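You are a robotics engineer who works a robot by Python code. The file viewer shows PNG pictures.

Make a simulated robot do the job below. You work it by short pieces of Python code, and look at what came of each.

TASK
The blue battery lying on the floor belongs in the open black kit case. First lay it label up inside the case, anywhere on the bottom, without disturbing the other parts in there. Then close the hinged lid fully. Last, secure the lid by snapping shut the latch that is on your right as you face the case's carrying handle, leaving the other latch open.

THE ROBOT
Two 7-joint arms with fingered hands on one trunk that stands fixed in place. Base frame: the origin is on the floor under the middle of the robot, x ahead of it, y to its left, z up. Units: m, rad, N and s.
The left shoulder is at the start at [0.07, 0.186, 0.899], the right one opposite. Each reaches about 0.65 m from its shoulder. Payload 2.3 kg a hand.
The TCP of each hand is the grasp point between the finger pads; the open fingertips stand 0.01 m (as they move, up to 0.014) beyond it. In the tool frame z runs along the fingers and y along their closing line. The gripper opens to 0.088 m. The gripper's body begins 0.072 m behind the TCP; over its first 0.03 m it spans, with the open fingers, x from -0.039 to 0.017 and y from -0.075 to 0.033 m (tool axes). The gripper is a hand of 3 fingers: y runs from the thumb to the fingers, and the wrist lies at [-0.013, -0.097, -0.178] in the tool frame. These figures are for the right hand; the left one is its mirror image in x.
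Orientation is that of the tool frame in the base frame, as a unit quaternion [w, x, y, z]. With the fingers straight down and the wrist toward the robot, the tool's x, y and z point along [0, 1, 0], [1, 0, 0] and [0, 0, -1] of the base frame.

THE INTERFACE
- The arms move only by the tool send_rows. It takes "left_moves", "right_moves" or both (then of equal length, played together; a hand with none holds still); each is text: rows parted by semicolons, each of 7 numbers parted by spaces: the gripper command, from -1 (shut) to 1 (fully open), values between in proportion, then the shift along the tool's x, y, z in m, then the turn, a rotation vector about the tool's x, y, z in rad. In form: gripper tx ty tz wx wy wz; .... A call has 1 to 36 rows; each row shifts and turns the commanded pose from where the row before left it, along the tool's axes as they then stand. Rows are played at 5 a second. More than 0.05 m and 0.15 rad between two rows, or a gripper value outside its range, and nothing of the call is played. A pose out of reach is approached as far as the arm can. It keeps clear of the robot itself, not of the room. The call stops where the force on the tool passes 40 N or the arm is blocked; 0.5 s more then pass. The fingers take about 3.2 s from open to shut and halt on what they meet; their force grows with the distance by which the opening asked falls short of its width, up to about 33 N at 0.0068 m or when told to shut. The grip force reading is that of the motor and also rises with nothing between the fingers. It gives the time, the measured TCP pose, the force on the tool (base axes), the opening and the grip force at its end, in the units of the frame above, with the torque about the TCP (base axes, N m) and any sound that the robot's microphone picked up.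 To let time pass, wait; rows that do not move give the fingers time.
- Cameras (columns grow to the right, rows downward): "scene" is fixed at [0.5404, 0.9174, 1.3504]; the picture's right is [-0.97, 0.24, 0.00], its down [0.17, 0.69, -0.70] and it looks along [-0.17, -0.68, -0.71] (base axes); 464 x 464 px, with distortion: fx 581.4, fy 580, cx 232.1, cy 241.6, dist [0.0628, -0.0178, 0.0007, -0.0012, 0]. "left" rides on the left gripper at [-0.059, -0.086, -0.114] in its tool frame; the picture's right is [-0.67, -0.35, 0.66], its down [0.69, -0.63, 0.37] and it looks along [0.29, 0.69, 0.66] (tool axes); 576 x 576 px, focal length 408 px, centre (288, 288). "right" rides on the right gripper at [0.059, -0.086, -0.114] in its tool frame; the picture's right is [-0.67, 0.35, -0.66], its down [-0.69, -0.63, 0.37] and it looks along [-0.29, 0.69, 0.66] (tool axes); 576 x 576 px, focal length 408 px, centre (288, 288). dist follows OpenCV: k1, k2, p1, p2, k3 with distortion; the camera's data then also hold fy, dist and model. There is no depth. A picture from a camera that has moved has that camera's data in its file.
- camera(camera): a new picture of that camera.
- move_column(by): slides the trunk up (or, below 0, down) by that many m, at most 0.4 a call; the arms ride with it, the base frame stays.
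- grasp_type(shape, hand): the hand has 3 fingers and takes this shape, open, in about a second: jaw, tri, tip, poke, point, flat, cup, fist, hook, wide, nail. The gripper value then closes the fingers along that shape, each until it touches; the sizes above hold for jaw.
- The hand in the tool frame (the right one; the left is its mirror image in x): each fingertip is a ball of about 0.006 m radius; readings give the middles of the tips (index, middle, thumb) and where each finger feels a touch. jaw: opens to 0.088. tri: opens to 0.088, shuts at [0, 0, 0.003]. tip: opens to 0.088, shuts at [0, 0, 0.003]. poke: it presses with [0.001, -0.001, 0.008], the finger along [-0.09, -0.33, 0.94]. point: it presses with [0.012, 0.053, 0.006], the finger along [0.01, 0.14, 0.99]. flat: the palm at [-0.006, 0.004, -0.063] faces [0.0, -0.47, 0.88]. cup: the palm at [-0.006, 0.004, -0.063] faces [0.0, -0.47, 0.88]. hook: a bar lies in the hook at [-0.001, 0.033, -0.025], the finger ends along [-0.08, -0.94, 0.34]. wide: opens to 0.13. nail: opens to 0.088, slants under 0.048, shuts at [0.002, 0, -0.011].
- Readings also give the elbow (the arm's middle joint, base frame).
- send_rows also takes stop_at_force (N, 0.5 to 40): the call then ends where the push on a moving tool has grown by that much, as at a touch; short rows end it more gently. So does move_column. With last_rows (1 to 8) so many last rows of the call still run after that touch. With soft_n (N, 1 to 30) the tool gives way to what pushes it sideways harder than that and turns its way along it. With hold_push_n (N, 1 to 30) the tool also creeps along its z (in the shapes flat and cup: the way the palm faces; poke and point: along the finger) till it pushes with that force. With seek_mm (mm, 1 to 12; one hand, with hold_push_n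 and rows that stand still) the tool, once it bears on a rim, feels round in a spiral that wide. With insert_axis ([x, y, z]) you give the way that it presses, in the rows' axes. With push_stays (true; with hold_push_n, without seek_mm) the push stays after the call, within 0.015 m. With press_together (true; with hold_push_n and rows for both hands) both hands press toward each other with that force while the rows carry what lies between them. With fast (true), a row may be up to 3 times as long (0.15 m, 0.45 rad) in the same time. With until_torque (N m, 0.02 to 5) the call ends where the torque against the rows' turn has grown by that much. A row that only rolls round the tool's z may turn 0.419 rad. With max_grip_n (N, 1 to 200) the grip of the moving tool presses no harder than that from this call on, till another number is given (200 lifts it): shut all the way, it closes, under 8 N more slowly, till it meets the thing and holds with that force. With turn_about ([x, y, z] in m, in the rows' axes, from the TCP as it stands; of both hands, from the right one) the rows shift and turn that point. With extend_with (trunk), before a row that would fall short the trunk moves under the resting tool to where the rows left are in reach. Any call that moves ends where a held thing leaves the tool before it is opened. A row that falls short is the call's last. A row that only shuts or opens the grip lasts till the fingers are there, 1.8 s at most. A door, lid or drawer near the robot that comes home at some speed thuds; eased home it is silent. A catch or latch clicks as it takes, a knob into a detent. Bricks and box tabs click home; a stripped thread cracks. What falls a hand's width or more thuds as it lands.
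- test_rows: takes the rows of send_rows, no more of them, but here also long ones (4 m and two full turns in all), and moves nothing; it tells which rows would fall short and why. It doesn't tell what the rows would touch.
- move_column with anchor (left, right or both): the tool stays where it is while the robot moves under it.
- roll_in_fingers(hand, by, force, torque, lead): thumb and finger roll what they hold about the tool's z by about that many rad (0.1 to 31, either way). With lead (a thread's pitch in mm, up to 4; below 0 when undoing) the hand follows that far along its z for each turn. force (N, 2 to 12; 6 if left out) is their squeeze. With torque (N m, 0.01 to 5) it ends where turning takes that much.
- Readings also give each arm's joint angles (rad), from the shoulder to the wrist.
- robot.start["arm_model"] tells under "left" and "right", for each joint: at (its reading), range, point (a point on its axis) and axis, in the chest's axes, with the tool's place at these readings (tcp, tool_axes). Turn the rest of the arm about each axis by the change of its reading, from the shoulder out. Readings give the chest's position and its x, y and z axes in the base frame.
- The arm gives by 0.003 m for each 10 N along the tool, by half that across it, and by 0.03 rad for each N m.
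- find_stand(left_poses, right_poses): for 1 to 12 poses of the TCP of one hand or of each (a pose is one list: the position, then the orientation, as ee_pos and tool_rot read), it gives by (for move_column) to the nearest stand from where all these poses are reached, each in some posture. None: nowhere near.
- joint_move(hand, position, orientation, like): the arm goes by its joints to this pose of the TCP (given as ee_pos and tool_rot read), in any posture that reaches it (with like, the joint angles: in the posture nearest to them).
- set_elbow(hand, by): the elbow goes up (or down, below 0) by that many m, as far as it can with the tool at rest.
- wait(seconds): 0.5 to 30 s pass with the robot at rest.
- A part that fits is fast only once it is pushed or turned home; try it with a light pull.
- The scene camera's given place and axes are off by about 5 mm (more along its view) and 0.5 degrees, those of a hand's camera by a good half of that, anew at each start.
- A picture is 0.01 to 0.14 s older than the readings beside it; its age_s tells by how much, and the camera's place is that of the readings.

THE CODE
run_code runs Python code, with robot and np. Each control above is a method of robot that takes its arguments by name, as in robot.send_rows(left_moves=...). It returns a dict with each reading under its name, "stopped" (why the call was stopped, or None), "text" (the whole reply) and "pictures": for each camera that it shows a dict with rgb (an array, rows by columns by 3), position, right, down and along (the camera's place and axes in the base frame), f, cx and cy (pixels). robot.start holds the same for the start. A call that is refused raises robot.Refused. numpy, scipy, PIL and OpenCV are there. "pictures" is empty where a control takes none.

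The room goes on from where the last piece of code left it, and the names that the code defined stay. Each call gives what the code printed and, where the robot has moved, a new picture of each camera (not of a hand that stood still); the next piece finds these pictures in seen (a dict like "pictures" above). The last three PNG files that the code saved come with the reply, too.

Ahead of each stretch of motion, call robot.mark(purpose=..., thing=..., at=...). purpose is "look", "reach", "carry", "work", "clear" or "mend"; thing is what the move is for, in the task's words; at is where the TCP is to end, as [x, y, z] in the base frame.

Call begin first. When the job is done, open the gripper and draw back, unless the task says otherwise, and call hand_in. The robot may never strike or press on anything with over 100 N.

Request:
begin()

```text
The code runs in /workdir/runs/start0.
t: 0.0
left_ee_pos: [0.4233, 0.1459, 0.7785]
left_tool_rot: [0.0, 0.707, 0.707, 0.0]
left_contact_force: [-0.1, 0.8, 0.3]
left_ft_torque: [-0.05, 0.0, 0.01]
left_width: 0.0874
left_finger_force: 0.0
left_shape: jaw
left_fingertips: [[-0.0044, 0.0493, 0.0021], [0.0093, 0.0502, 0.0037], [-0.0003, -0.0494, 0.0015]]
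left_joint angles: [2.791, -0.11, 0.056, 2.087, 0.227, -0.052, -0.105]
left_elbow: [0.17, 0.161, 1.1062]
right_ee_pos: [0.3628, -0.1716, 0.7641]
right_tool_rot: [-0.001, 0.707, 0.707, -0.001]
right_contact_force: [-1.4, 0.2, 0.1]
right_ft_torque: [0.0, 0.0, -0.03]
right_width: 0.0876
right_finger_force: 0.2
right_shape: jaw
right_fingertips: [[0.005, 0.0485, 0.002], [-0.0092, 0.0496, 0.003], [0.0003, -0.0501, 0.0013]]
right_joint angles: [2.92, -0.014, -0.002, 2.433, -0.063, 0.161, 0.072]
right_elbow: [0.1426, -0.1836, 1.1169]
trunk travel left (down, up): [-0.457, 0.383]
chest position: [0.0037, -0.0002, 0.8992]
chest axes: [[1.0, 0.0, -0.0037], [0.0, 1.0, 0.0003], [0.0037, -0.0003, 1.0]]
at 0 s; pictures: scene, right, left
```

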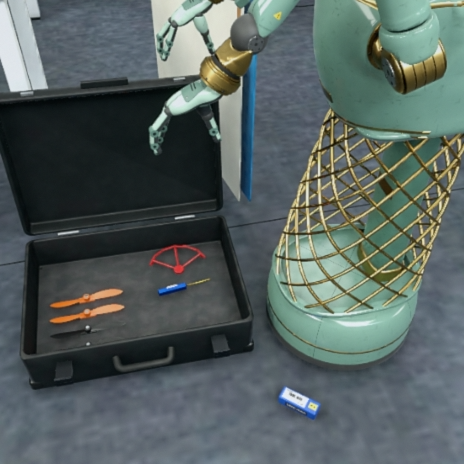

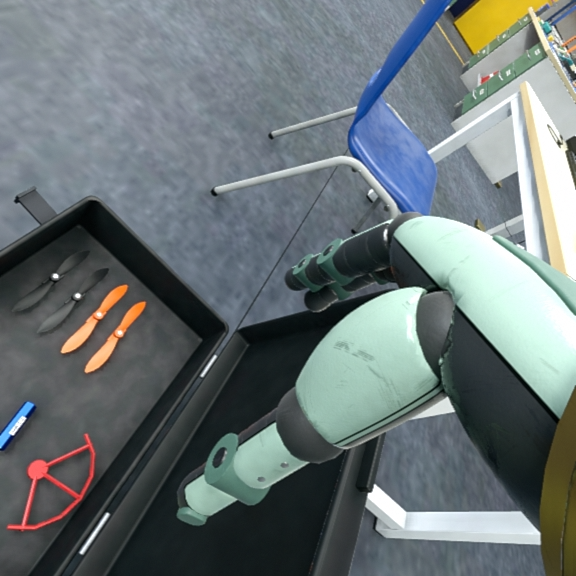

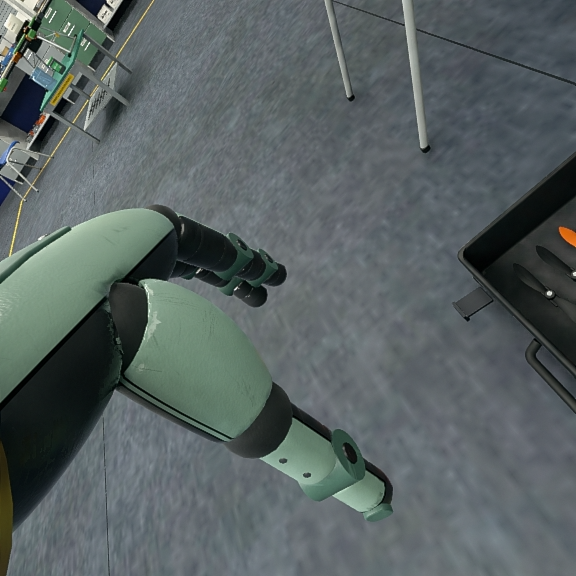

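```python
import cv2, json
from PIL import Image
s=robot.start
print(s.keys())
print(s['arm_model'])
for k,p in s['pictures'].items():
    print(k,{a:(b if a!='rgb' else b.shape) for a,b in p.items()})
def up(img,name,box=None,k=3):
    if box is not None:
        img=img[box[1]:box[3],box[0]:box[2]]
    Image.fromarray(cv2.resize(img,None,fx=k,fy=k,interpolation=cv2.INTER_CUBIC)).save(name)
sc=s['pictures']['scene']['rgb']
up(sc,'a.png',None,3)
up(sc,'b.png',(260,370,340,435),12)
up(sc,'c.png',(0,200,270,400),5)
```

```text
dict_keys(['stopped', 'text', 't', 'left_ee_pos', 'left_tool_rot', 'left_contact_force', 'left_ft_torque', 'left_width', 'left_finger_force', 'left_shape', 'left_fingertips', 'left_joint angles', 'left_elbow', 'right_ee_pos', 'right_tool_rot', 'right_contact_force', 'right_ft_torque', 'right_width', 'right_finger_force', 'right_shape', 'right_fingertips', 'right_joint angles', 'right_elbow', 'trunk travel left (down, up)', 'chest position', 'chest axes', 'pictures', 'arm_model'])
{'left': {'at': [2.79061, -0.10978, 0.05655, 2.08776, 0.22759, -0.05201, -0.10455], 'range': [[-1.15192, 2.96706], [-0.40143, 2.56563], [-2.56563, 2.56563], [0.03491, 2.51327], [-2.86234, 2.86234], [-2.00713, 2.00713], [-3.00197, 3.00197]], 'point': [[0.0667, 0.1325, -0.0001], [0.0667, 0.1862, -0.0001], [0.0899, 0.1787, 0.0641], [0.1656, 0.1599, 0.2058], [0.2268, 0.1574, 0.1691], [0.3197, 0.1582, 0.0596], [0.3531, 0.1582, 0.0159]], 'axis': [[0.0, -1.0, 0.0003], [-0.9403, 0.0001, 0.3403], [-0.3382, 0.1093, -0.9347], [0.0903, 0.9924, 0.0834], [-0.6471, -0.0052, 0.7624], [0.0828, -0.9945, 0.0635], [-0.6069, 0.0003, 0.7948]], 'slides': [False, False, False, False, False, False, False], 'tcp': [0.4177, 0.1454, -0.1176], 'tool_axes': [[0.0001, 1.0, -0.0002], [1.0, -0.0001, 0.0063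], [0.0063, -0.0002, -1.0]]}, 'right': {'at': [2.92046, -0.01379, -0.00227, 2.43212, -0.06248, 0.16057, 0.07086], 'range': [[-1.15192, 2.96706], [-0.40143, 2.56563], [-2.56563, 2.56563], [0.03491, 2.51327], [-2.86234, 2.86234], [-2.00713, 2.00713], [-3.00197, 3.00197]], 'point': [[0.0667, -0.1319, 0.0], [0.0667, -0.1857, 0.0], [0.0815, -0.1847, 0.067], [0.1385, -0.1825, 0.2184], [0.1907, -0.1831, 0.1698], [0.2586, -0.1849, 0.0432], [0.2919, -0.1849, -0.0005]], 'axis': [[0.0, -1.0, 0.0003], [0.9765, -0.0001, -0.2157], [0.2157, 0.0142, 0.9764], [-0.0008, 0.9999, -0.0143], [0.4724, -0.0122, -0.8813], [0.0558, -0.9975, 0.0438], [0.6069, -0.0009, -0.7948]], 'slides': [False, False, False, False, False, False, False], 'tcp': [0.3566, -0.1724, -0.134], 'tool_axes': [[0.0005, 1.0, -0.0008], [1.0, -0.0005, 0.0064], [0.0064, -0.0008, -1.0]]}}
scene {'position': array([0.5404, 0.9174, 1.3504]), 'right': array([-0.9707,  0.2402,  0.    ]), 'down': array([ 0.1704,  0.6889, -0.7045]), 'along': array([-0.1692, -0.6839, -0.7097]), 'f': 581.4, 'cx': 232.1, 'cy': 241.6, 'fy': 580.0, 'dist': array([ 0.0628, -0.0178,  0.0007, -0.0012,  0.    ]), 'model': 'radial', 'age_s': 0.019, 'rgb': (464, 464, 3)}
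right {'position': array([ 0.2761, -0.1146,  0.8774]), 'right': array([ 0.3489, -0.6698,  0.6555]), 'down': array([-0.6296, -0.6856, -0.3654]), 'along': array([ 0.6941, -0.2852, -0.6609]), 'f': 407.5, 'cx': 288.0, 'cy': 288.0, 'age_s': 0.04, 'rgb': (576, 576, 3)}
left {'position': array([0.3375, 0.0853, 0.8931]), 'right': array([-0.3508, -0.6693, -0.655 ]), 'down': array([-0.6294,  0.6864, -0.3642]), 'along': array([ 0.6934,  0.2844, -0.6621]), 'f': 407.5, 'cx': 288.0, 'cy': 288.0, 'age_s': 0.024, 'rgb': (576, 576, 3)}
at 0 s; pictures: a.png, b.png, c.png
```

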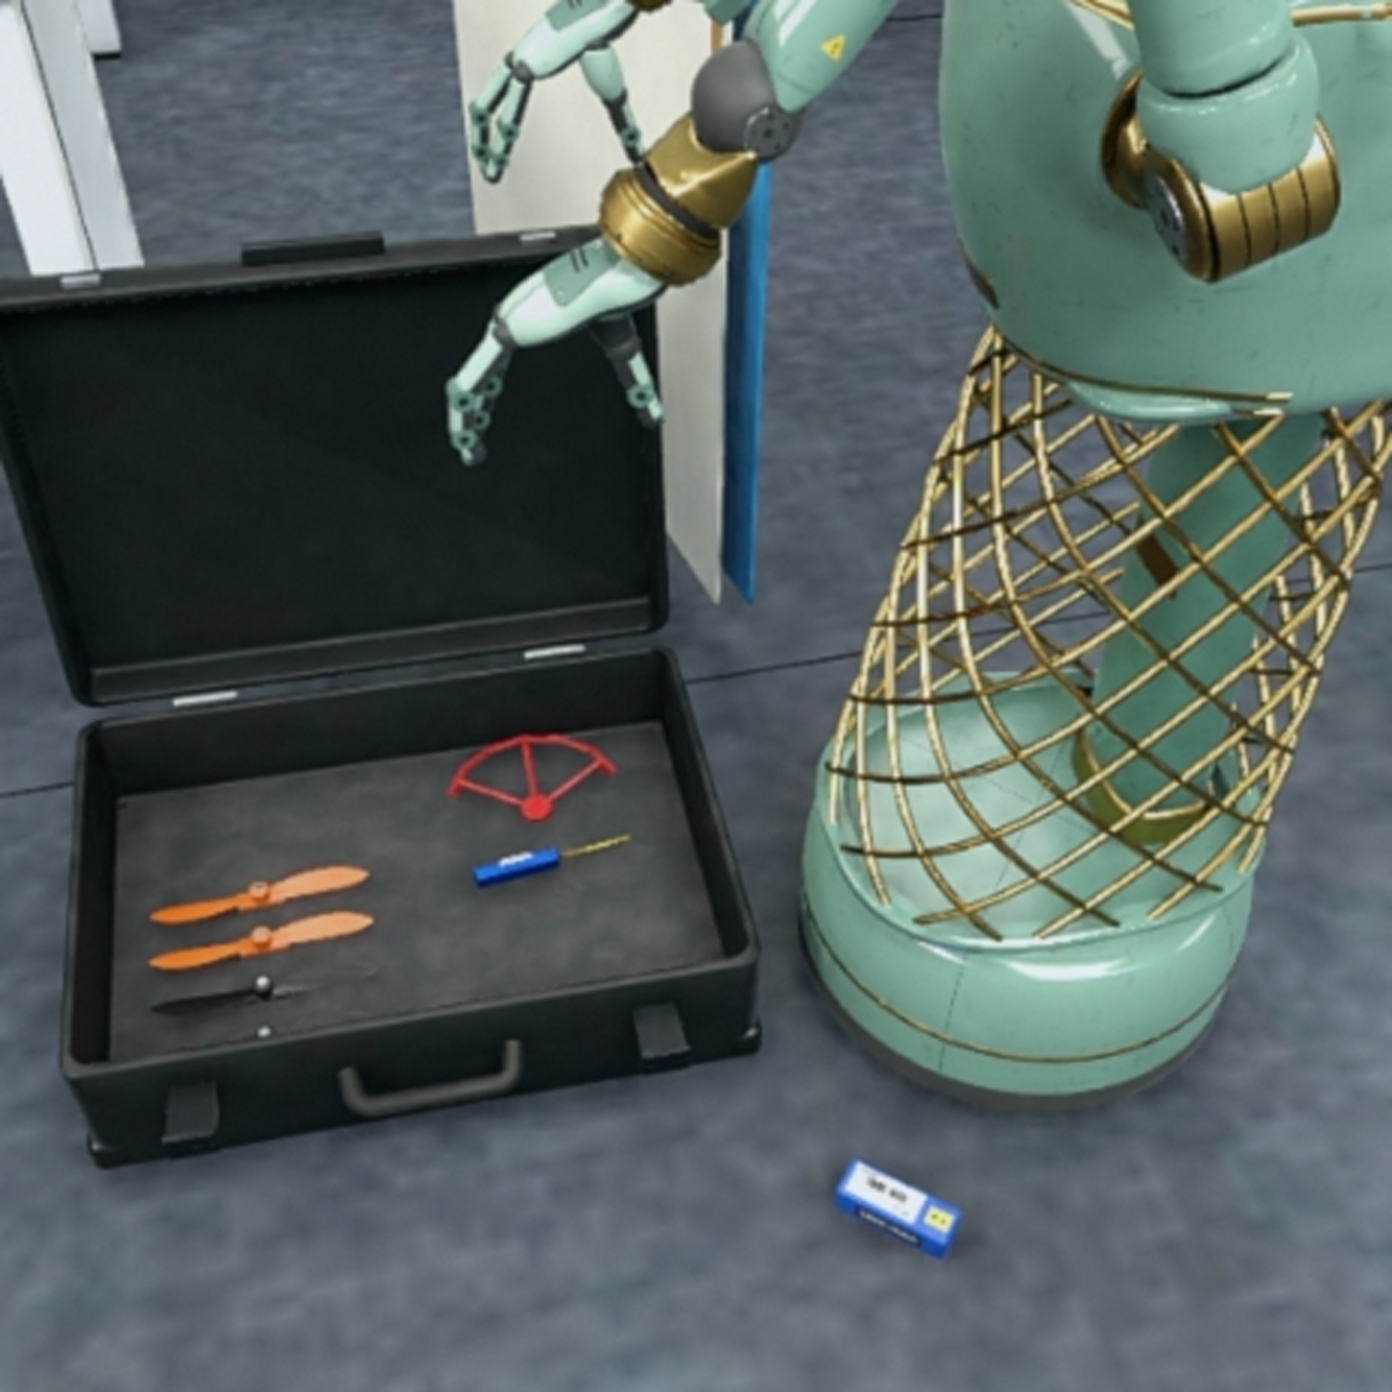

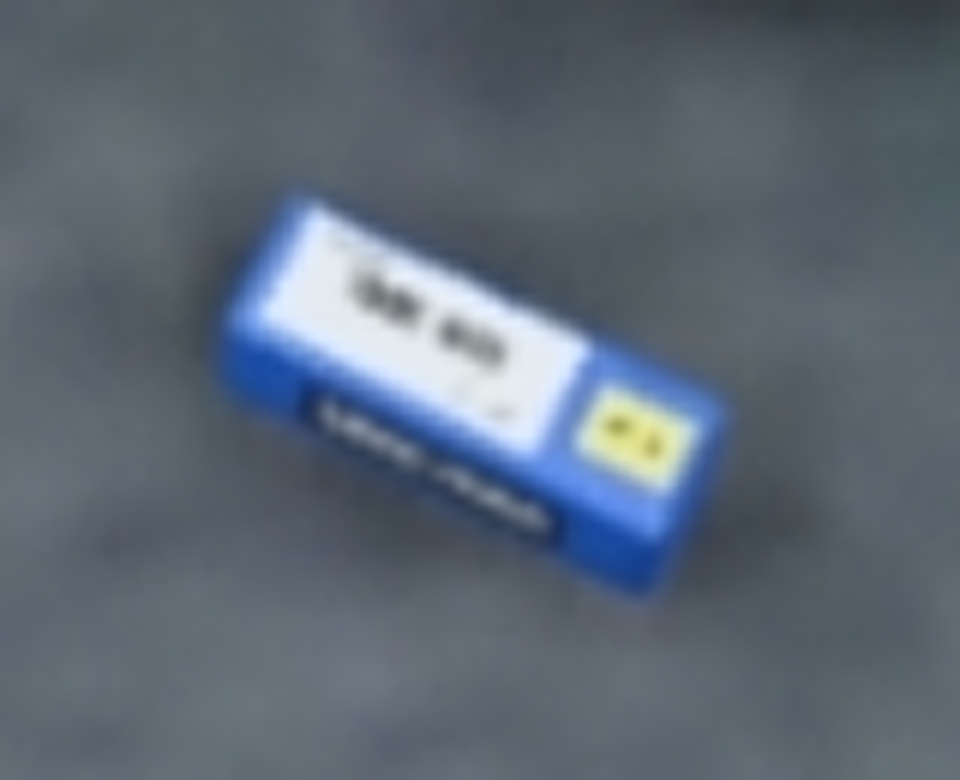

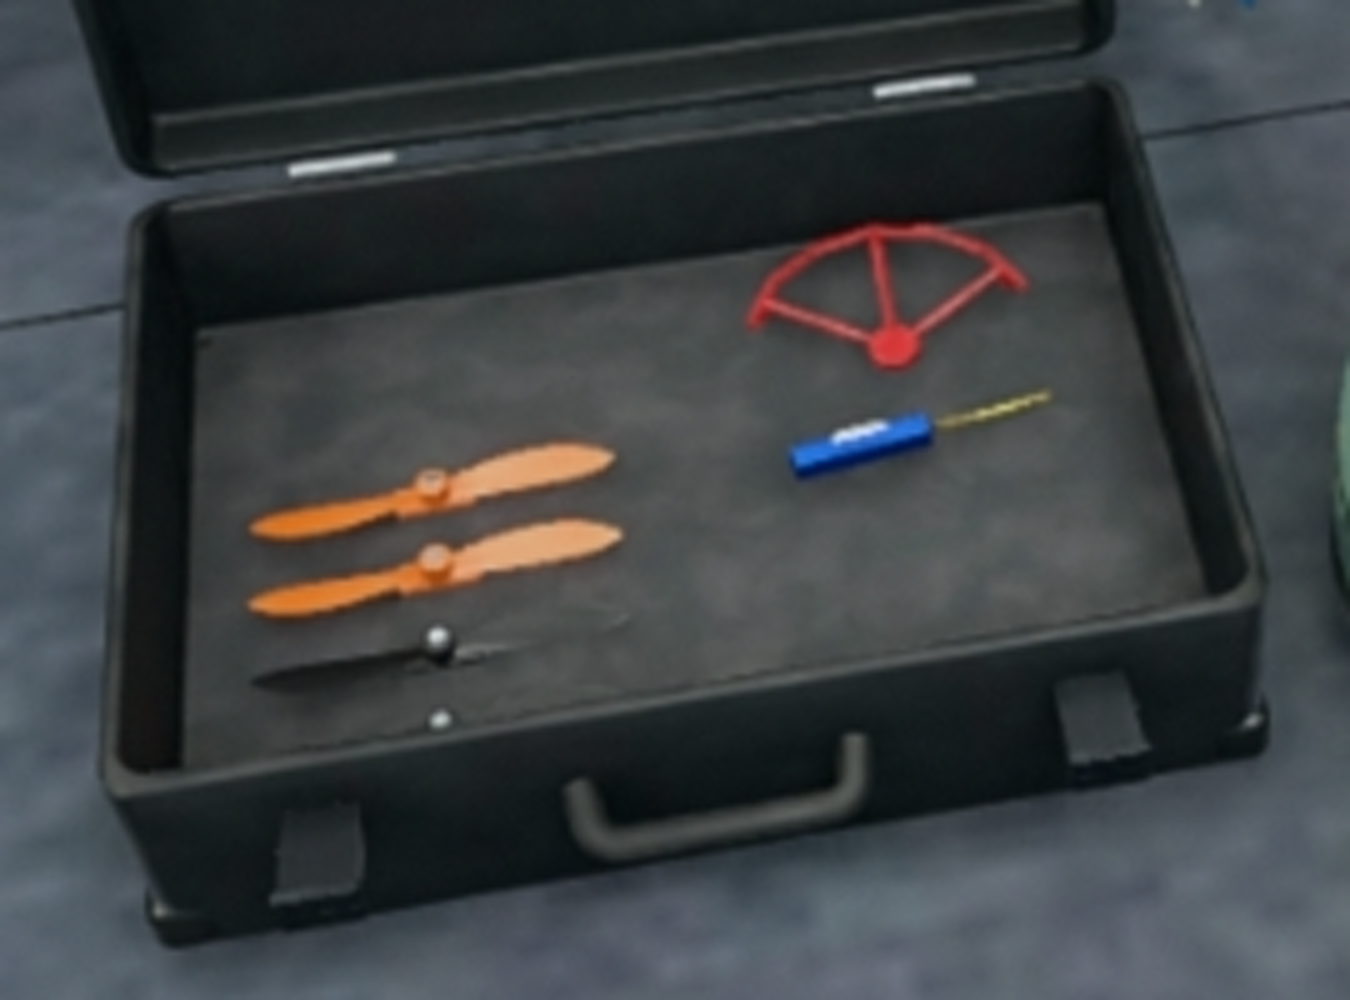

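```python
from scipy.spatial.transform import Rotation as Rot
np.set_printoptions(precision=4,suppress=True,linewidth=150)
def ray(p,uv):
    K=np.array([[p['f'],0,p['cx']],[0,p.get('fy',p['f']),p['cy']],[0,0,1]])
    d=p.get('dist',np.zeros(5))
    x,y=cv2.undistortPoints(np.array([[uv]],float),K,np.array(d,float))[0,0]
    r=np.array(p['right'])*x+np.array(p['down'])*y+np.array(p['along'])
    return np.array(p['position']),r/np.linalg.norm(r)
def onz(p,uv,z):
    o,r=ray(p,uv); return o+r*(z-o[2])/r[2]
def proj(p,X):
    X=np.atleast_2d(X)-p['position']
    c=np.stack([X@p['right'],X@p['down'],X@p['along']],1)
    K=np.array([[p['f'],0,p['cx']],[0,p.get('fy',p['f']),p['cy']],[0,0,1]])
    d=p.get('dist',np.zeros(5))
    return cv2.projectPoints(c,np.zeros(3),np.zeros(3),K,np.array(d,float))[0][:,0]
def tri(*obs):
    A=np.zeros((3,3));b=np.zeros(3)
    rs=[ray(p,uv) for p,uv in obs]
    for o,r in rs:
        M=np.eye(3)-np.outer(r,r);A+=M;b+=M@o
    X=np.linalg.solve(A,b)
    return X,[round(float(np.linalg.norm(np.cross(X-o,r))),4) for o,r in rs]
P0=s['pictures'];S=P0['scene'];L0=P0['left'];R0=P0['right']
def avg(cam,n=6):
    ps=[robot.camera(camera=cam)['pictures'][cam] for _ in range(n)]
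    p=dict(ps[0]);p['rgb']=np.mean([q['rgb'] for q in ps],0).round().astype(np.uint8);return p
def view(p,name,box=None,k=3,g=1.0,grid=20,pts=None):
    img=p['rgb'] if isinstance(p,dict) else p
    if box is None: box=(0,0,img.shape[1],img.shape[0])
    im=img[box[1]:box[3],box[0]:box[2]]
    im=(255*(im/255.)**g).astype(np.uint8)
    im=cv2.resize(im,None,fx=k,fy=k,interpolation=cv2.INTER_CUBIC)
    f=lambda u,v:(int(round((u-box[0]+.5)*k-.5)),int(round((v-box[1]+.5)*k-.5)))
    if grid:
        for u in range(-(-box[0]//grid)*grid,box[2],grid):
            cv2.putText(im,str(u),(f(u,0)[0]-12,12),0,0.4,(255,255,0),1)
            for v in range(-(-box[1]//grid)*grid,box[3],grid):
                cv2.drawMarker(im,f(u,v),(255,255,0),cv2.MARKER_CROSS,5,1)
        for v in range(-(-box[1]//grid)*grid,box[3],grid):
            cv2.putText(im,str(v),(0,f(0,v)[1]+4),0,0.4,(255,255,0),1)
    if pts is not None:
        for u,v in pts: cv2.circle(im,f(u,v),3,(255,0,255),-1)
    Image.fromarray(im).save(name)
S=avg('scene');L0=avg('left');R0=avg('right')
view(S,'a.png',(0,60,280,400),4,0.55)
view(R0,'b.png',(0,170,420,576),3,0.55)
view(L0,'c.png',(420,140,576,430),5,0.55)
```

```text
at 0 s; pictures: a.png, b.png, c.png
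```

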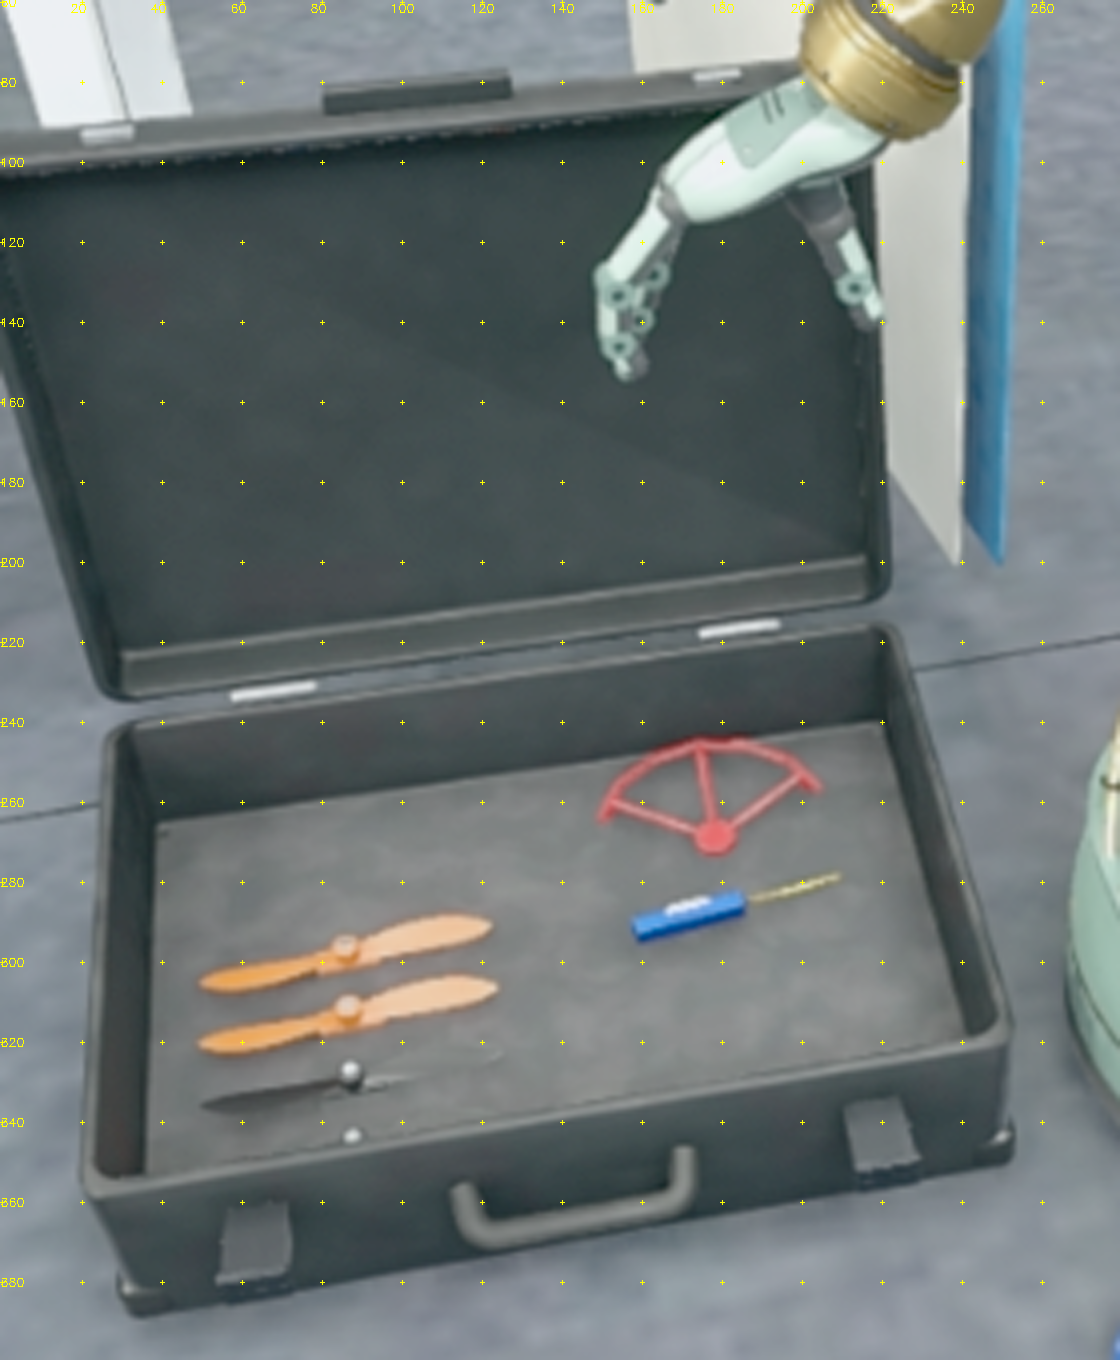

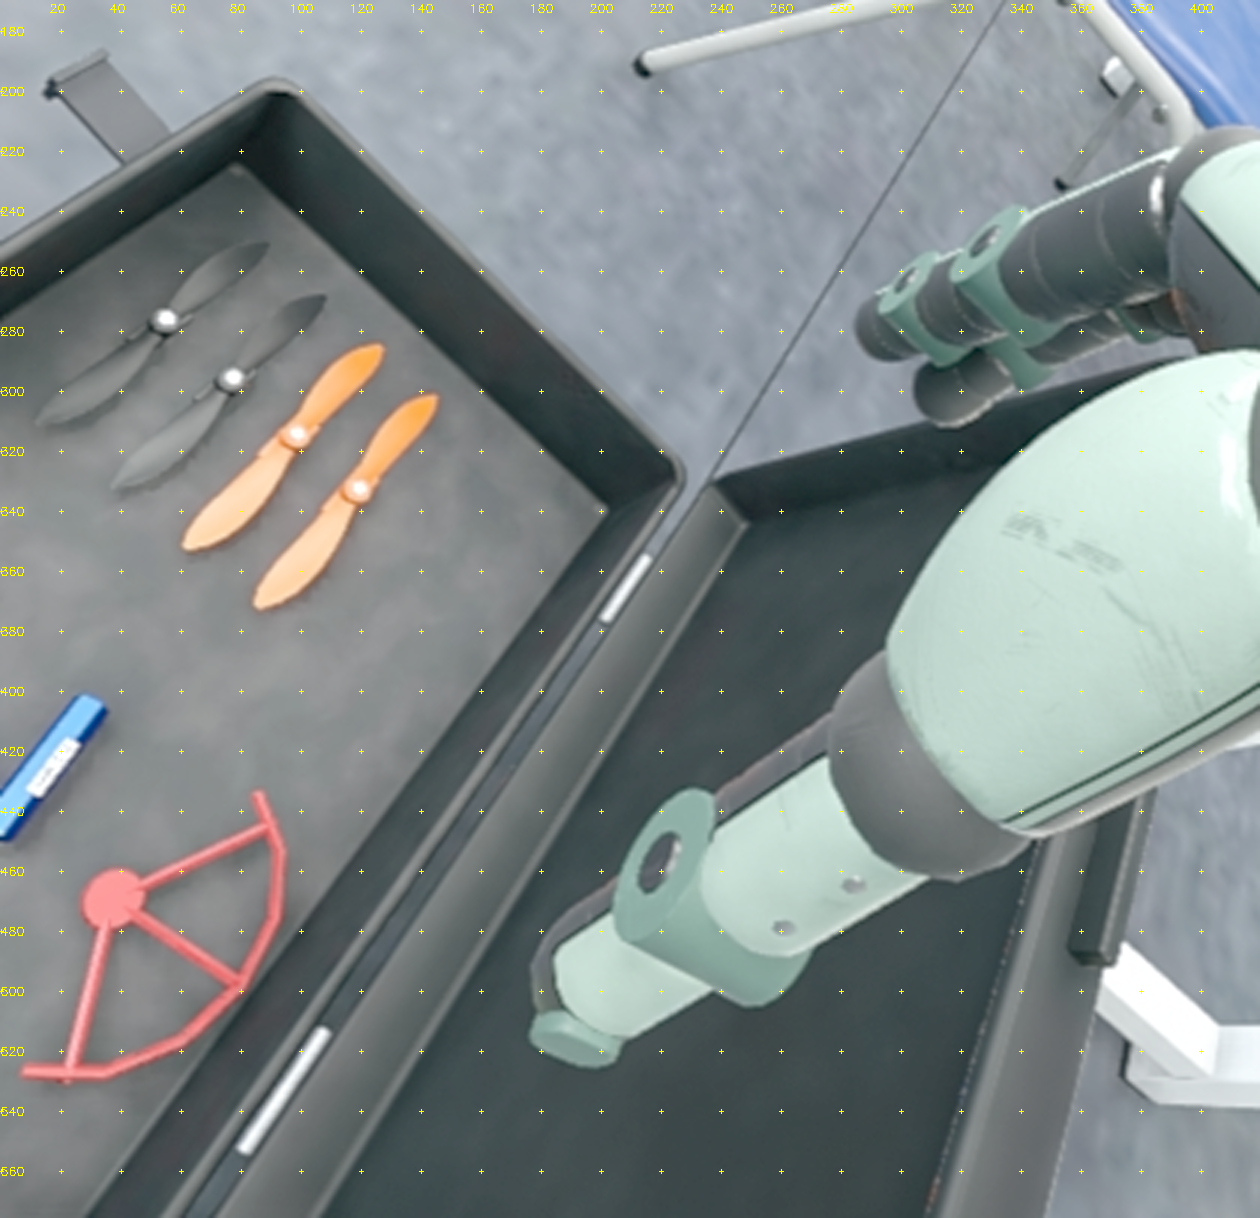

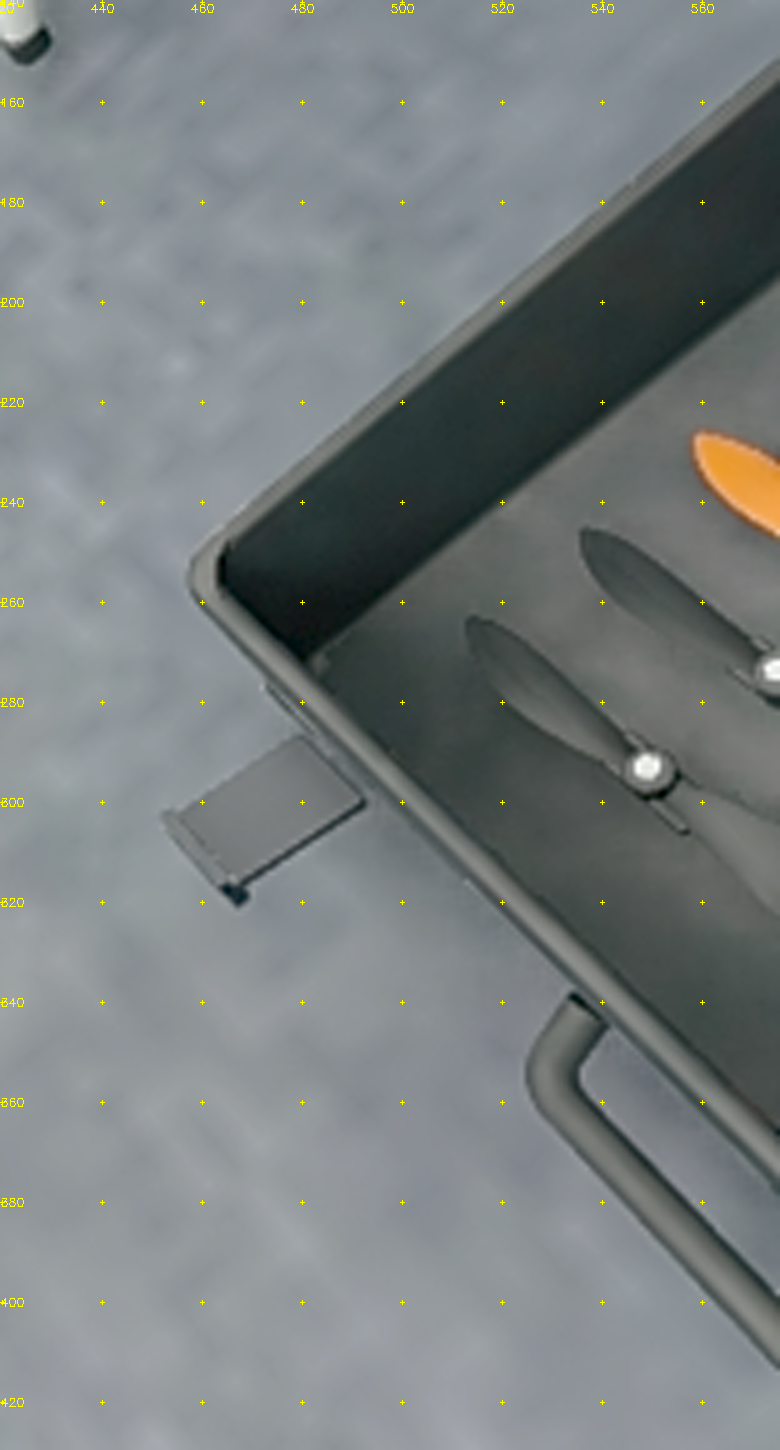

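```python
def sa(x,y): return (x/4-0.375, y/4+60-0.375)
def ra(x,y): return (x/3-.33,y/3+170-.33)
def la(x,y): return (x/5+420-.4,y/5+140-.4)
F={
'hub_front':[(S,sa(352,1136)),(R0,ra(166,319)),(L0,la(647,767))],
'hub2':[(S,sa(351,1071)),(R0,ra(233,377)),(L0,la(773,670))],
'hub3':[(S,sa(348,1005)),(R0,ra(298,433))],
'hub4':[(S,sa(345,945)),(R0,ra(360,488))],
'guard':[(S,sa(714,836)),(R0,ra(112,899))],
'hingeF_far':[(S,sa(232,696)),(R0,ra(647,558))],
'hingeF_near':[(S,sa(316,686)),(R0,ra(605,620))],
'hingeN_far':[(S,sa(699,633)),(R0,ra(324,1030))],
'hingeN_near':[(S,sa(779,624)),(R0,ra(243,1151))],
'rim_front_far':[(S,sa(91,1187)),(R0,ra(277,86)),(L0,la(204,577))],
'rim_back_far':[(S,sa(118,733)),(R0,ra(680,470))],
'floor_back_far':[(S,sa(157,824)),(R0,ra(608,510))],
'latchF_tip_far':[(S,sa(216,1281)),(R0,ra(105,52)),(L0,la(167,815))],
'latchF_tip_near':[(S,sa(291,1272)),(R0,ra(47,82)),(L0,la(226,893))],
'latchF_root_far':[(S,sa(228,1208)),(L0,la(303,735))],
'latchF_root_near':[(S,sa(288,1201)),(L0,la(366,801))],
'handle_root_far':[(S,sa(462,1188)),(L0,la(588,1008))],
'lip_near_top_front':[(S,sa(512,77)),(R0,ra(1104,953))],
'lip_near_bot_front':[(S,sa(512,97)),(R0,ra(1071,950))],
'driver_end':[(S,sa(636,926)),(R0,ra(94,702))],
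}
for k,v in F.items(): print(k,*tri(*v))
for k,uv,z in [('rim_front_near',sa(1003,1036),0.11),('rim_back_near',sa(893,628),0.11),('rim_front_far',sa(91,1187),0.11),('foot near',sa(1010,1160),0),('foot far',sa(135,1315),0),('latchN root',sa(872,1101),0.07),('latchN tip',sa(890,1168),0.07)]:
    print(k,onz(S,uv,z))
def ba(x,y): return (x/12+260-.46,y/12+370-.46)
for z in (0.025,0.03,0.035):
    print([onz(S,ba(*q),z) for q in [(298,188),(730,402),(665,540),(222,325)]])
print([onz(S,ba(*q),0) for q in [(648,602),(225,395)]])
print('base',[onz(S,(u/3,v/3),0) for u,v in [(1040,1108),(900,1070),(820,1000),(1200,1040)]])
print('boards',[onz(S,(u/3,v/3),0) for u,v in [(718,603),(750,603),(668,530)]])
```

```text
hub_front [ 0.6836 -0.0221  0.0819] [0.0114, 0.0083, 0.0061]
hub2 [ 0.6819 -0.0748  0.0821] [0.0105, 0.0079, 0.0065]
hub3 [ 0.6804 -0.1328  0.0838] [0.0088, 0.0088]
hub4 [ 0.6788 -0.1864  0.0838] [0.0091, 0.0091]
guard [ 0.4121 -0.2325  0.0801] [0.007, 0.007]
hingeF_far [ 0.7296 -0.3557  0.1748] [0.011, 0.011]
hingeF_near [ 0.672  -0.353   0.1754] [0.0098, 0.0098]
hingeN_far [ 0.3978 -0.3381  0.1849] [0.0067, 0.0067]
hingeN_near [ 0.3404 -0.3361  0.1842] [0.0046, 0.0046]
rim_front_far [0.8237 0.036  0.1567] [0.0151, 0.0104, 0.0061]
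rim_back_far [ 0.8093 -0.3438  0.1672] [0.0115, 0.0115]
floor_back_far [ 0.8035 -0.3415  0.0733] [0.0118, 0.0118]
latchF_tip_far [0.7582 0.1107 0.1485] [0.0115, 0.0085, 0.005]
latchF_tip_near [0.7171 0.1141 0.1475] [0.0105, 0.0086, 0.0057]
latchF_root_far [0.7539 0.0561 0.1455] [0.0075, 0.0075]
latchF_root_near [0.7191 0.058  0.1427] [0.0078, 0.0078]
handle_root_far [0.6194 0.0583 0.122 ] [0.0064, 0.0064]
lip_near_top_front [ 0.4717 -0.4353  0.585 ] [0.0094, 0.0094]
lip_near_bot_front [ 0.473  -0.4339  0.5717] [0.0101, 0.0101]
driver_end [ 0.4812 -0.1555  0.0861] [0.0069, 0.0069]
rim_front_near [0.2669 0.0139 0.11  ]
rim_back_near [ 0.2462 -0.3924  0.11  ]
rim_front_far [ 0.8482 -0.0117  0.11  ]
foot near [ 0.2658  0.0376 -0.    ]
foot far [0.847  0.0138 0.    ]
latchN root [0.3571 0.0159 0.07  ]
latchN tip [0.3575 0.0704 0.07  ]
[array([0.219 , 0.1783, 0.025 ]), array([0.1467, 0.2477, 0.025 ]), array([0.1705, 0.2739, 0.025 ]), array([0.2444, 0.2055, 0.025 ])]
[array([0.2203, 0.1811, 0.03  ]), array([0.1482, 0.2502, 0.03  ]), array([0.1719, 0.2763, 0.03  ]), array([0.2456, 0.2082, 0.03  ])]
[array([0.2215, 0.1839, 0.035 ]), array([0.1497, 0.2527, 0.035 ]), array([0.1733, 0.2788, 0.035 ]), array([0.2467, 0.2109, 0.035 ])]
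[array([0.1717, 0.2741, 0.    ]), array([0.2431, 0.2081, 0.    ])]
base [array([0.0367, 0.158 , 0.    ]), array([0.145 , 0.0907, 0.    ]), array([ 0.1932, -0.0008,  0.    ]), array([-0.1331,  0.1247,  0.    ])]
boards [array([ 0.1453, -0.5736,  0.    ]), array([ 0.1089, -0.5645,  0.    ]), array([ 0.1711, -0.7198,  0.    ])]
at 0 s; pictures: none, as the robot has not moved
```

```python
def Rq(q): return Rot.from_quat([q[1],q[2],q[3],q[0]]).as_matrix()
def qR(R):
    q=Rot.from_matrix(R).as_quat(); return [float(q[3]),float(q[0]),float(q[1]),float(q[2])]
def tips(r,h): return np.array(r[h+'_ee_pos'])+np.array(r[h+'_fingertips'])@Rq(r[h+'_tool_rot']).T
tl,tr=tips(s,'left'),tips(s,'right')
pp=proj(S,np.vstack([tl,tr]));print(pp)
view(S,'a.png',(130,10,240,170),8,0.8,10,pp)
print(proj(L0,tl),proj(R0,tr))
view(L0,'b.png',None,2,0.8,40,proj(L0,tl))
view(R0,'c.png',None,2,0.8,40,proj(R0,tr))
```

```text
[[158.0682 154.8493]
 [158.9218 160.7124]
 [217.7111 147.4448]
 [165.1228  66.588 ]
 [163.4826  63.7015]
 [212.3104  59.3916]]
[[269.3193 279.3801]
 [252.0011 299.57  ]
 [366.3079 495.6246]] [[301.9455 271.9471]
 [321.309  292.5471]
 [203.5881 488.435 ]]
at 0 s; pictures: a.png, b.png, c.png
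```

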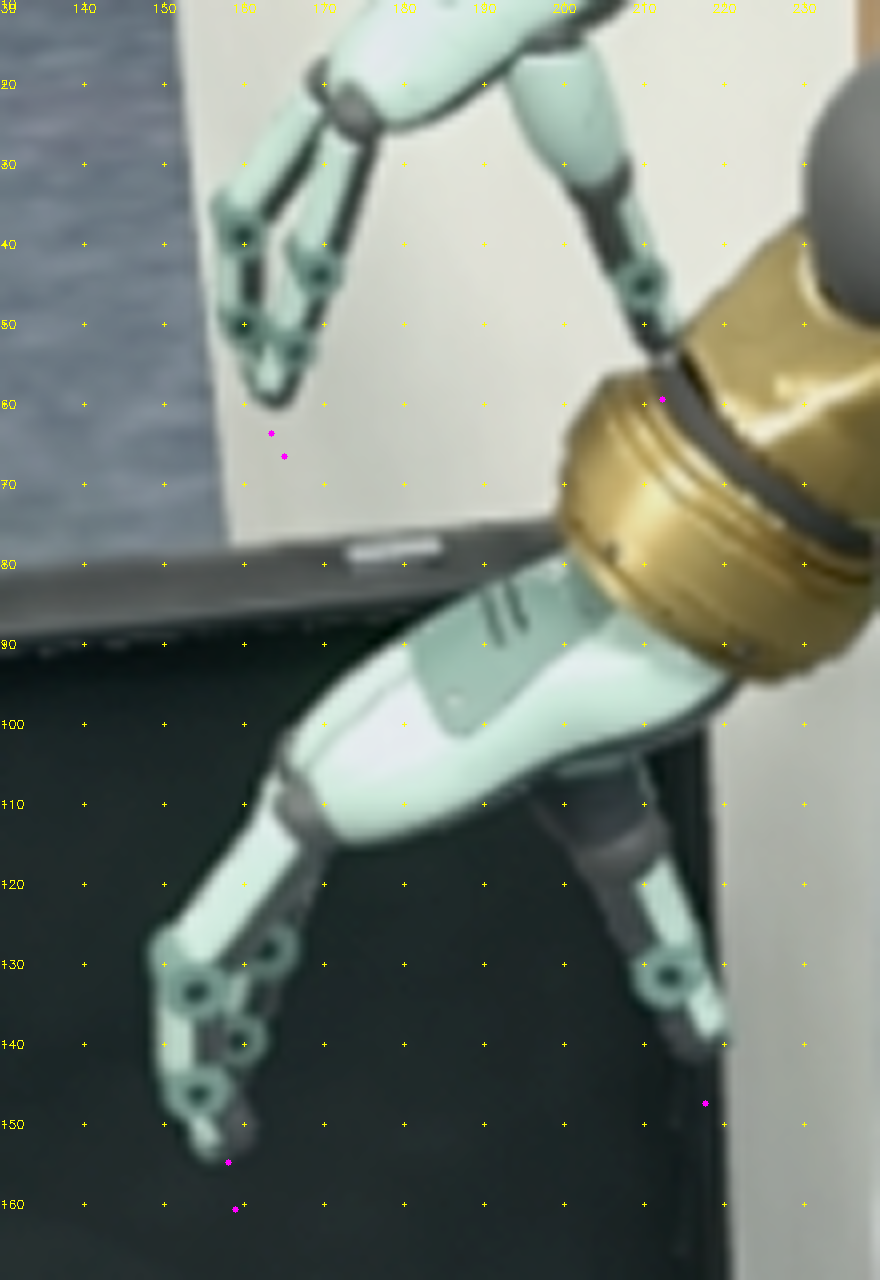

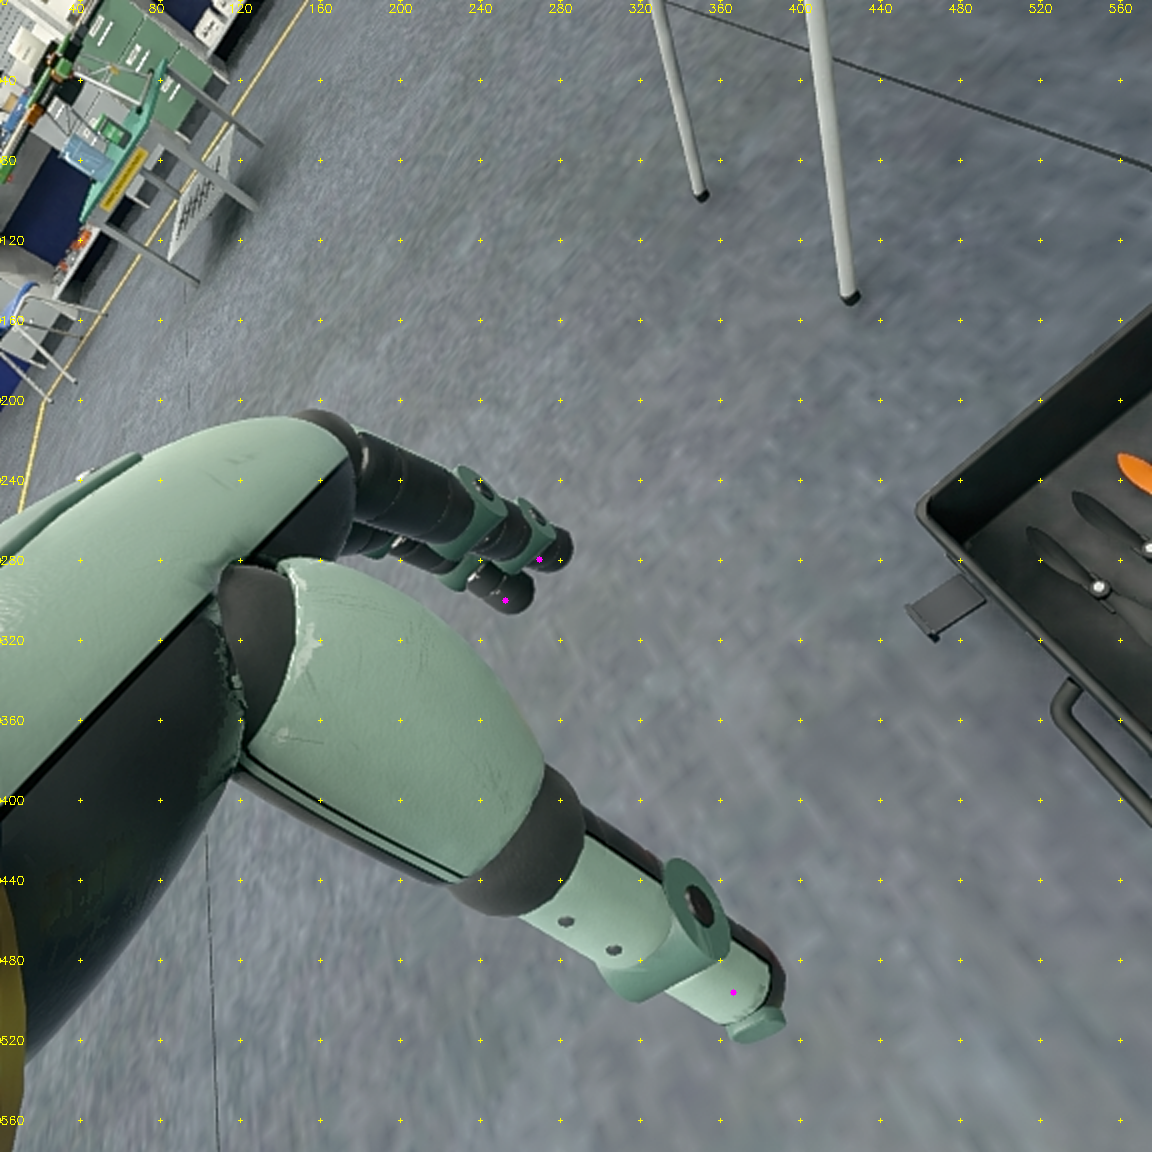

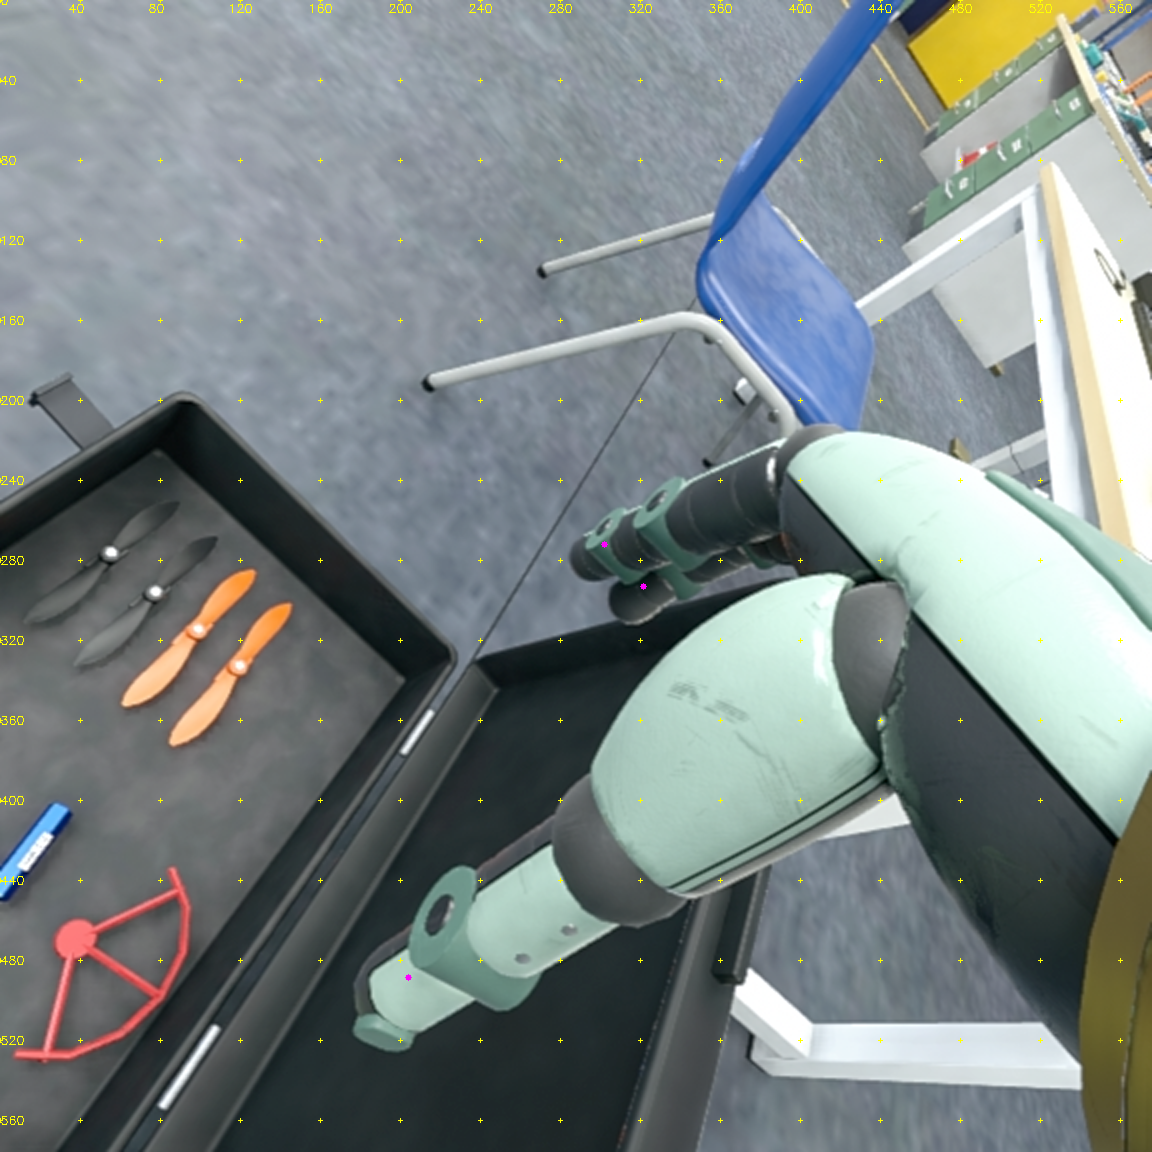

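```python
from scipy.optimize import least_squares
S['cam']='scene';L0['cam']='left';R0['cam']='right'
CI={'scene':0,'left':1,'right':2}
def corr(p,c=None):
    c=(CAL if c is None else c)[CI[p['cam']]]
    M=np.stack([p['right'],p['down'],p['along']],1)
    M2=M@Rot.from_rotvec(c[:3]).as_matrix()
    q=dict(p);q['right'],q['down'],q['along']=M2.T;q['position']=p['position']+M@c[3:];return q
F['chair1']=[(L0,(425,149)),(R0,(213.5,191.3))]
F['chair2']=[(L0,(351,98)),(R0,(271,135.5))]
F['rim_front_near']=[(S,sa(1003,1036))]
F['rim_back_near']=[(S,sa(893,628))]
known=[(S,(158.3,144.5),tl[0],2.5),(S,(157.8,150.5),tl[1],1),(S,(216.5,138.3),tl[2],1),(S,(164,57.8),tr[0],1)]
zknown={'chair1':(0.007,0.004),'chair2':(0.007,0.004)}
same=[['hub_front','hub2','hub3','hub4'],['hingeF_far','hingeF_near','hingeN_far','hingeN_near'],['rim_front_far','rim_back_far','rim_front_near','rim_back_near']]
def seam(p,u,v,vertical=True,w=4):
    g=p['rgb'].astype(float).mean(2)
    if vertical:
        a=g[v-w:v+w+1,u];d=np.clip(np.median(a)-a,0,None)**2;return (u,v-w+(d*np.arange(2*w+1)).sum()/d.sum())
    a=g[v,u-w:u+w+1];d=np.clip(np.median(a)-a,0,None)**2;return (u-w+(d*np.arange(2*w+1)).sum()/d.sum(),v)
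line=[(S,seam(S,3,264)),(S,seam(S,20,261)),(S,seam(S,235,226)),(S,seam(S,278,218)),(L0,seam(L0,350,7)),(L0,seam(L0,450,41)),(L0,seam(L0,565,80)),(R0,seam(R0,246,314,False)),(R0,seam(R0,280,258,False)),(R0,seam(R0,330,177,False))]
print([l[1] for l in line])
def BA():
    names=list(F);X0=[tri(*F[k])[0] if len(F[k])>1 else onz(*F[k][0],0.12) for k in names]
    def res(x):
        c=x[:18].reshape(3,6);ln=x[18:20];X=dict(zip(names,x[20:].reshape(-1,3)));r=[]
        r+=list(c[0,:3]/0.008)+list(c[0,3:]/[.005,.005,.01])
        for i in (1,2): r+=list(c[i,:3]/0.005)+list(c[i,3:]/.003)
        for k in names:
            for p,uv in F[k]: r+=list((proj(corr(p,c),X[k])[0]-uv)/(0.6 if p['cam']=='scene' else p.get('sig',0.8)))
        for p,uv,Y,sg in known: r+=list((proj(corr(p,c),Y)[0]-uv)/sg)
        for k,(z,sg) in zknown.items(): r.append((X[k][2]-z)/sg)
        for g in same:
            zs=np.array([X[k][2] for k in g]);r+=list((zs-zs.mean())/0.001)
        for p,uv in line:
            Y=onz(corr(p,c),uv,0);r.append((Y[1]-ln[0]-ln[1]*Y[0])/0.002)
        return np.array(r)
    o=least_squares(res,np.r_[np.zeros(18),-0.5,0,np.ravel(X0)],loss='soft_l1',f_scale=2,x_scale=0.01)
    cov=np.linalg.inv(o.jac.T@o.jac);sd=np.sqrt(np.diag(cov))
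    return o.x[:18].reshape(3,6),dict(zip(names,o.x[20:].reshape(-1,3))),dict(zip(names,sd[20:].reshape(-1,3))),o
CAL,X,SD,o=BA()
print(CAL,o.cost,o.x[18:20])
for k in X: print(k,X[k],SD[k])
Sc=corr(S)
for z in (0.025,0.03,0.035):
    print([onz(Sc,ba(*q),z) for q in [(298,188),(730,402),(665,540),(222,325)]])
print([onz(Sc,ba(*q),0) for q in [(648,602),(225,395)]])
print('base',[onz(Sc,(u/3,v/3),0) for u,v in [(1040,1108),(900,1070),(820,1000),(1200,1040)]])
print('boards',[onz(Sc,(u/3,v/3),0) for u,v in [(718,603),(750,603),(668,530)]])
print('feet',onz(Sc,sa(1010,1160),0),onz(Sc,sa(135,1315),0))
```

```text
[(3, np.float64(264.2371209111376)), (20, np.float64(261.39640586411645)), (235, np.float64(226.0052071792599)), (278, np.float64(218.8530087276068)), (350, np.float64(6.276553682470077)), (450, np.float64(40.492711446699175)), (565, np.float64(80.16602086438152)), (np.float64(245.44853580748043), 314), (np.float64(279.9291222729579), 258), (np.float64(330.23579080025206), 177)]
[[-0.0102  0.0026 -0.0055  0.0004  0.0053 -0.0017]
 [-0.0013 -0.0005 -0.0025  0.0005 -0.0009 -0.0008]
 [-0.0004  0.0033  0.0065  0.0007 -0.0009 -0.0001]] 8.977917258783803 [-0.4164 -0.0032]
hub_front [ 0.6932 -0.0203  0.0561] [0.0032 0.0035 0.0034]
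hub2 [ 0.6916 -0.0743  0.056 ] [0.0032 0.0035 0.0034]
hub3 [ 0.6894 -0.1302  0.0562] [0.0033 0.0037 0.0034]
hub4 [ 0.6875 -0.1851  0.056 ] [0.0033 0.0038 0.0034]
guard [ 0.4149 -0.2342  0.0448] [0.0027 0.0038 0.0047]
hingeF_far [ 0.7399 -0.3603  0.1459] [0.0035 0.0042 0.0032]
hingeF_near [ 0.6812 -0.3578  0.1459] [0.0033 0.0041 0.0032]
hingeN_far [ 0.4005 -0.3471  0.146 ] [0.0025 0.0038 0.0033]
hingeN_near [ 0.3415 -0.3451  0.1459] [0.0025 0.0037 0.0033]
rim_front_far [0.8345 0.0395 0.1374] [0.0036 0.0034 0.0033]
rim_back_far [ 0.8213 -0.3485  0.1379] [0.0037 0.0044 0.0034]
floor_back_far [ 0.8152 -0.3452  0.0427] [0.004  0.0047 0.0046]
latchF_tip_far [0.7682 0.1158 0.1283] [0.0033 0.0033 0.0035]
latchF_tip_near [0.7264 0.1192 0.1268] [0.0032 0.0033 0.0035]
latchF_root_far [0.7625 0.0577 0.1159] [0.0034 0.0036 0.0042]
latchF_root_near [0.7273 0.0592 0.1119] [0.0033 0.0035 0.0042]
handle_root_far [0.6255 0.0586 0.0878] [0.003  0.0035 0.0042]
lip_near_top_front [ 0.4767 -0.4468  0.5637] [0.0024 0.0044 0.0031]
lip_near_bot_front [ 0.478  -0.4457  0.5491] [0.0023 0.0044 0.0031]
driver_end [ 0.4862 -0.1539  0.0553] [0.0028 0.0036 0.0043]
chair1 [ 1.2627 -0.1185  0.0072] [0.007  0.0046 0.0039]
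chair2 [ 1.7338 -0.1214  0.0068] [0.0114 0.0058 0.0039]
rim_front_near [0.2745 0.0604 0.1377] [0.0029 0.0039 0.0035]
rim_back_near [ 0.2562 -0.3286  0.1377] [0.0033 0.0054 0.0035]
[array([0.2197, 0.2029, 0.025 ]), array([0.1475, 0.2711, 0.025 ]), array([0.171 , 0.2971, 0.025 ]), array([0.2448, 0.2298, 0.025 ])]
[array([0.2209, 0.2056, 0.03  ]), array([0.149 , 0.2736, 0.03  ]), array([0.1724, 0.2995, 0.03  ]), array([0.246 , 0.2325, 0.03  ])]
[array([0.2222, 0.2083, 0.035 ]), array([0.1505, 0.276 , 0.035 ]), array([0.1738, 0.3018, 0.035 ]), array([0.2471, 0.2351, 0.035 ])]
[array([ 0.1721,  0.2975, -0.    ]), array([0.2434, 0.2325, 0.    ])]
base [array([ 0.0385,  0.1823, -0.    ]), array([0.1465, 0.1164, 0.    ]), array([0.1948, 0.0265, 0.    ]), array([-0.1301,  0.1488,  0.    ])]
boards [array([ 0.1504, -0.5346,  0.    ]), array([ 0.1143, -0.526 ,  0.    ]), array([ 0.1765, -0.6768,  0.    ])]
feet [0.2667 0.0646 0.    ] [0.8426 0.0435 0.    ]
at 0 s; pictures: none, as the robot has not moved
```

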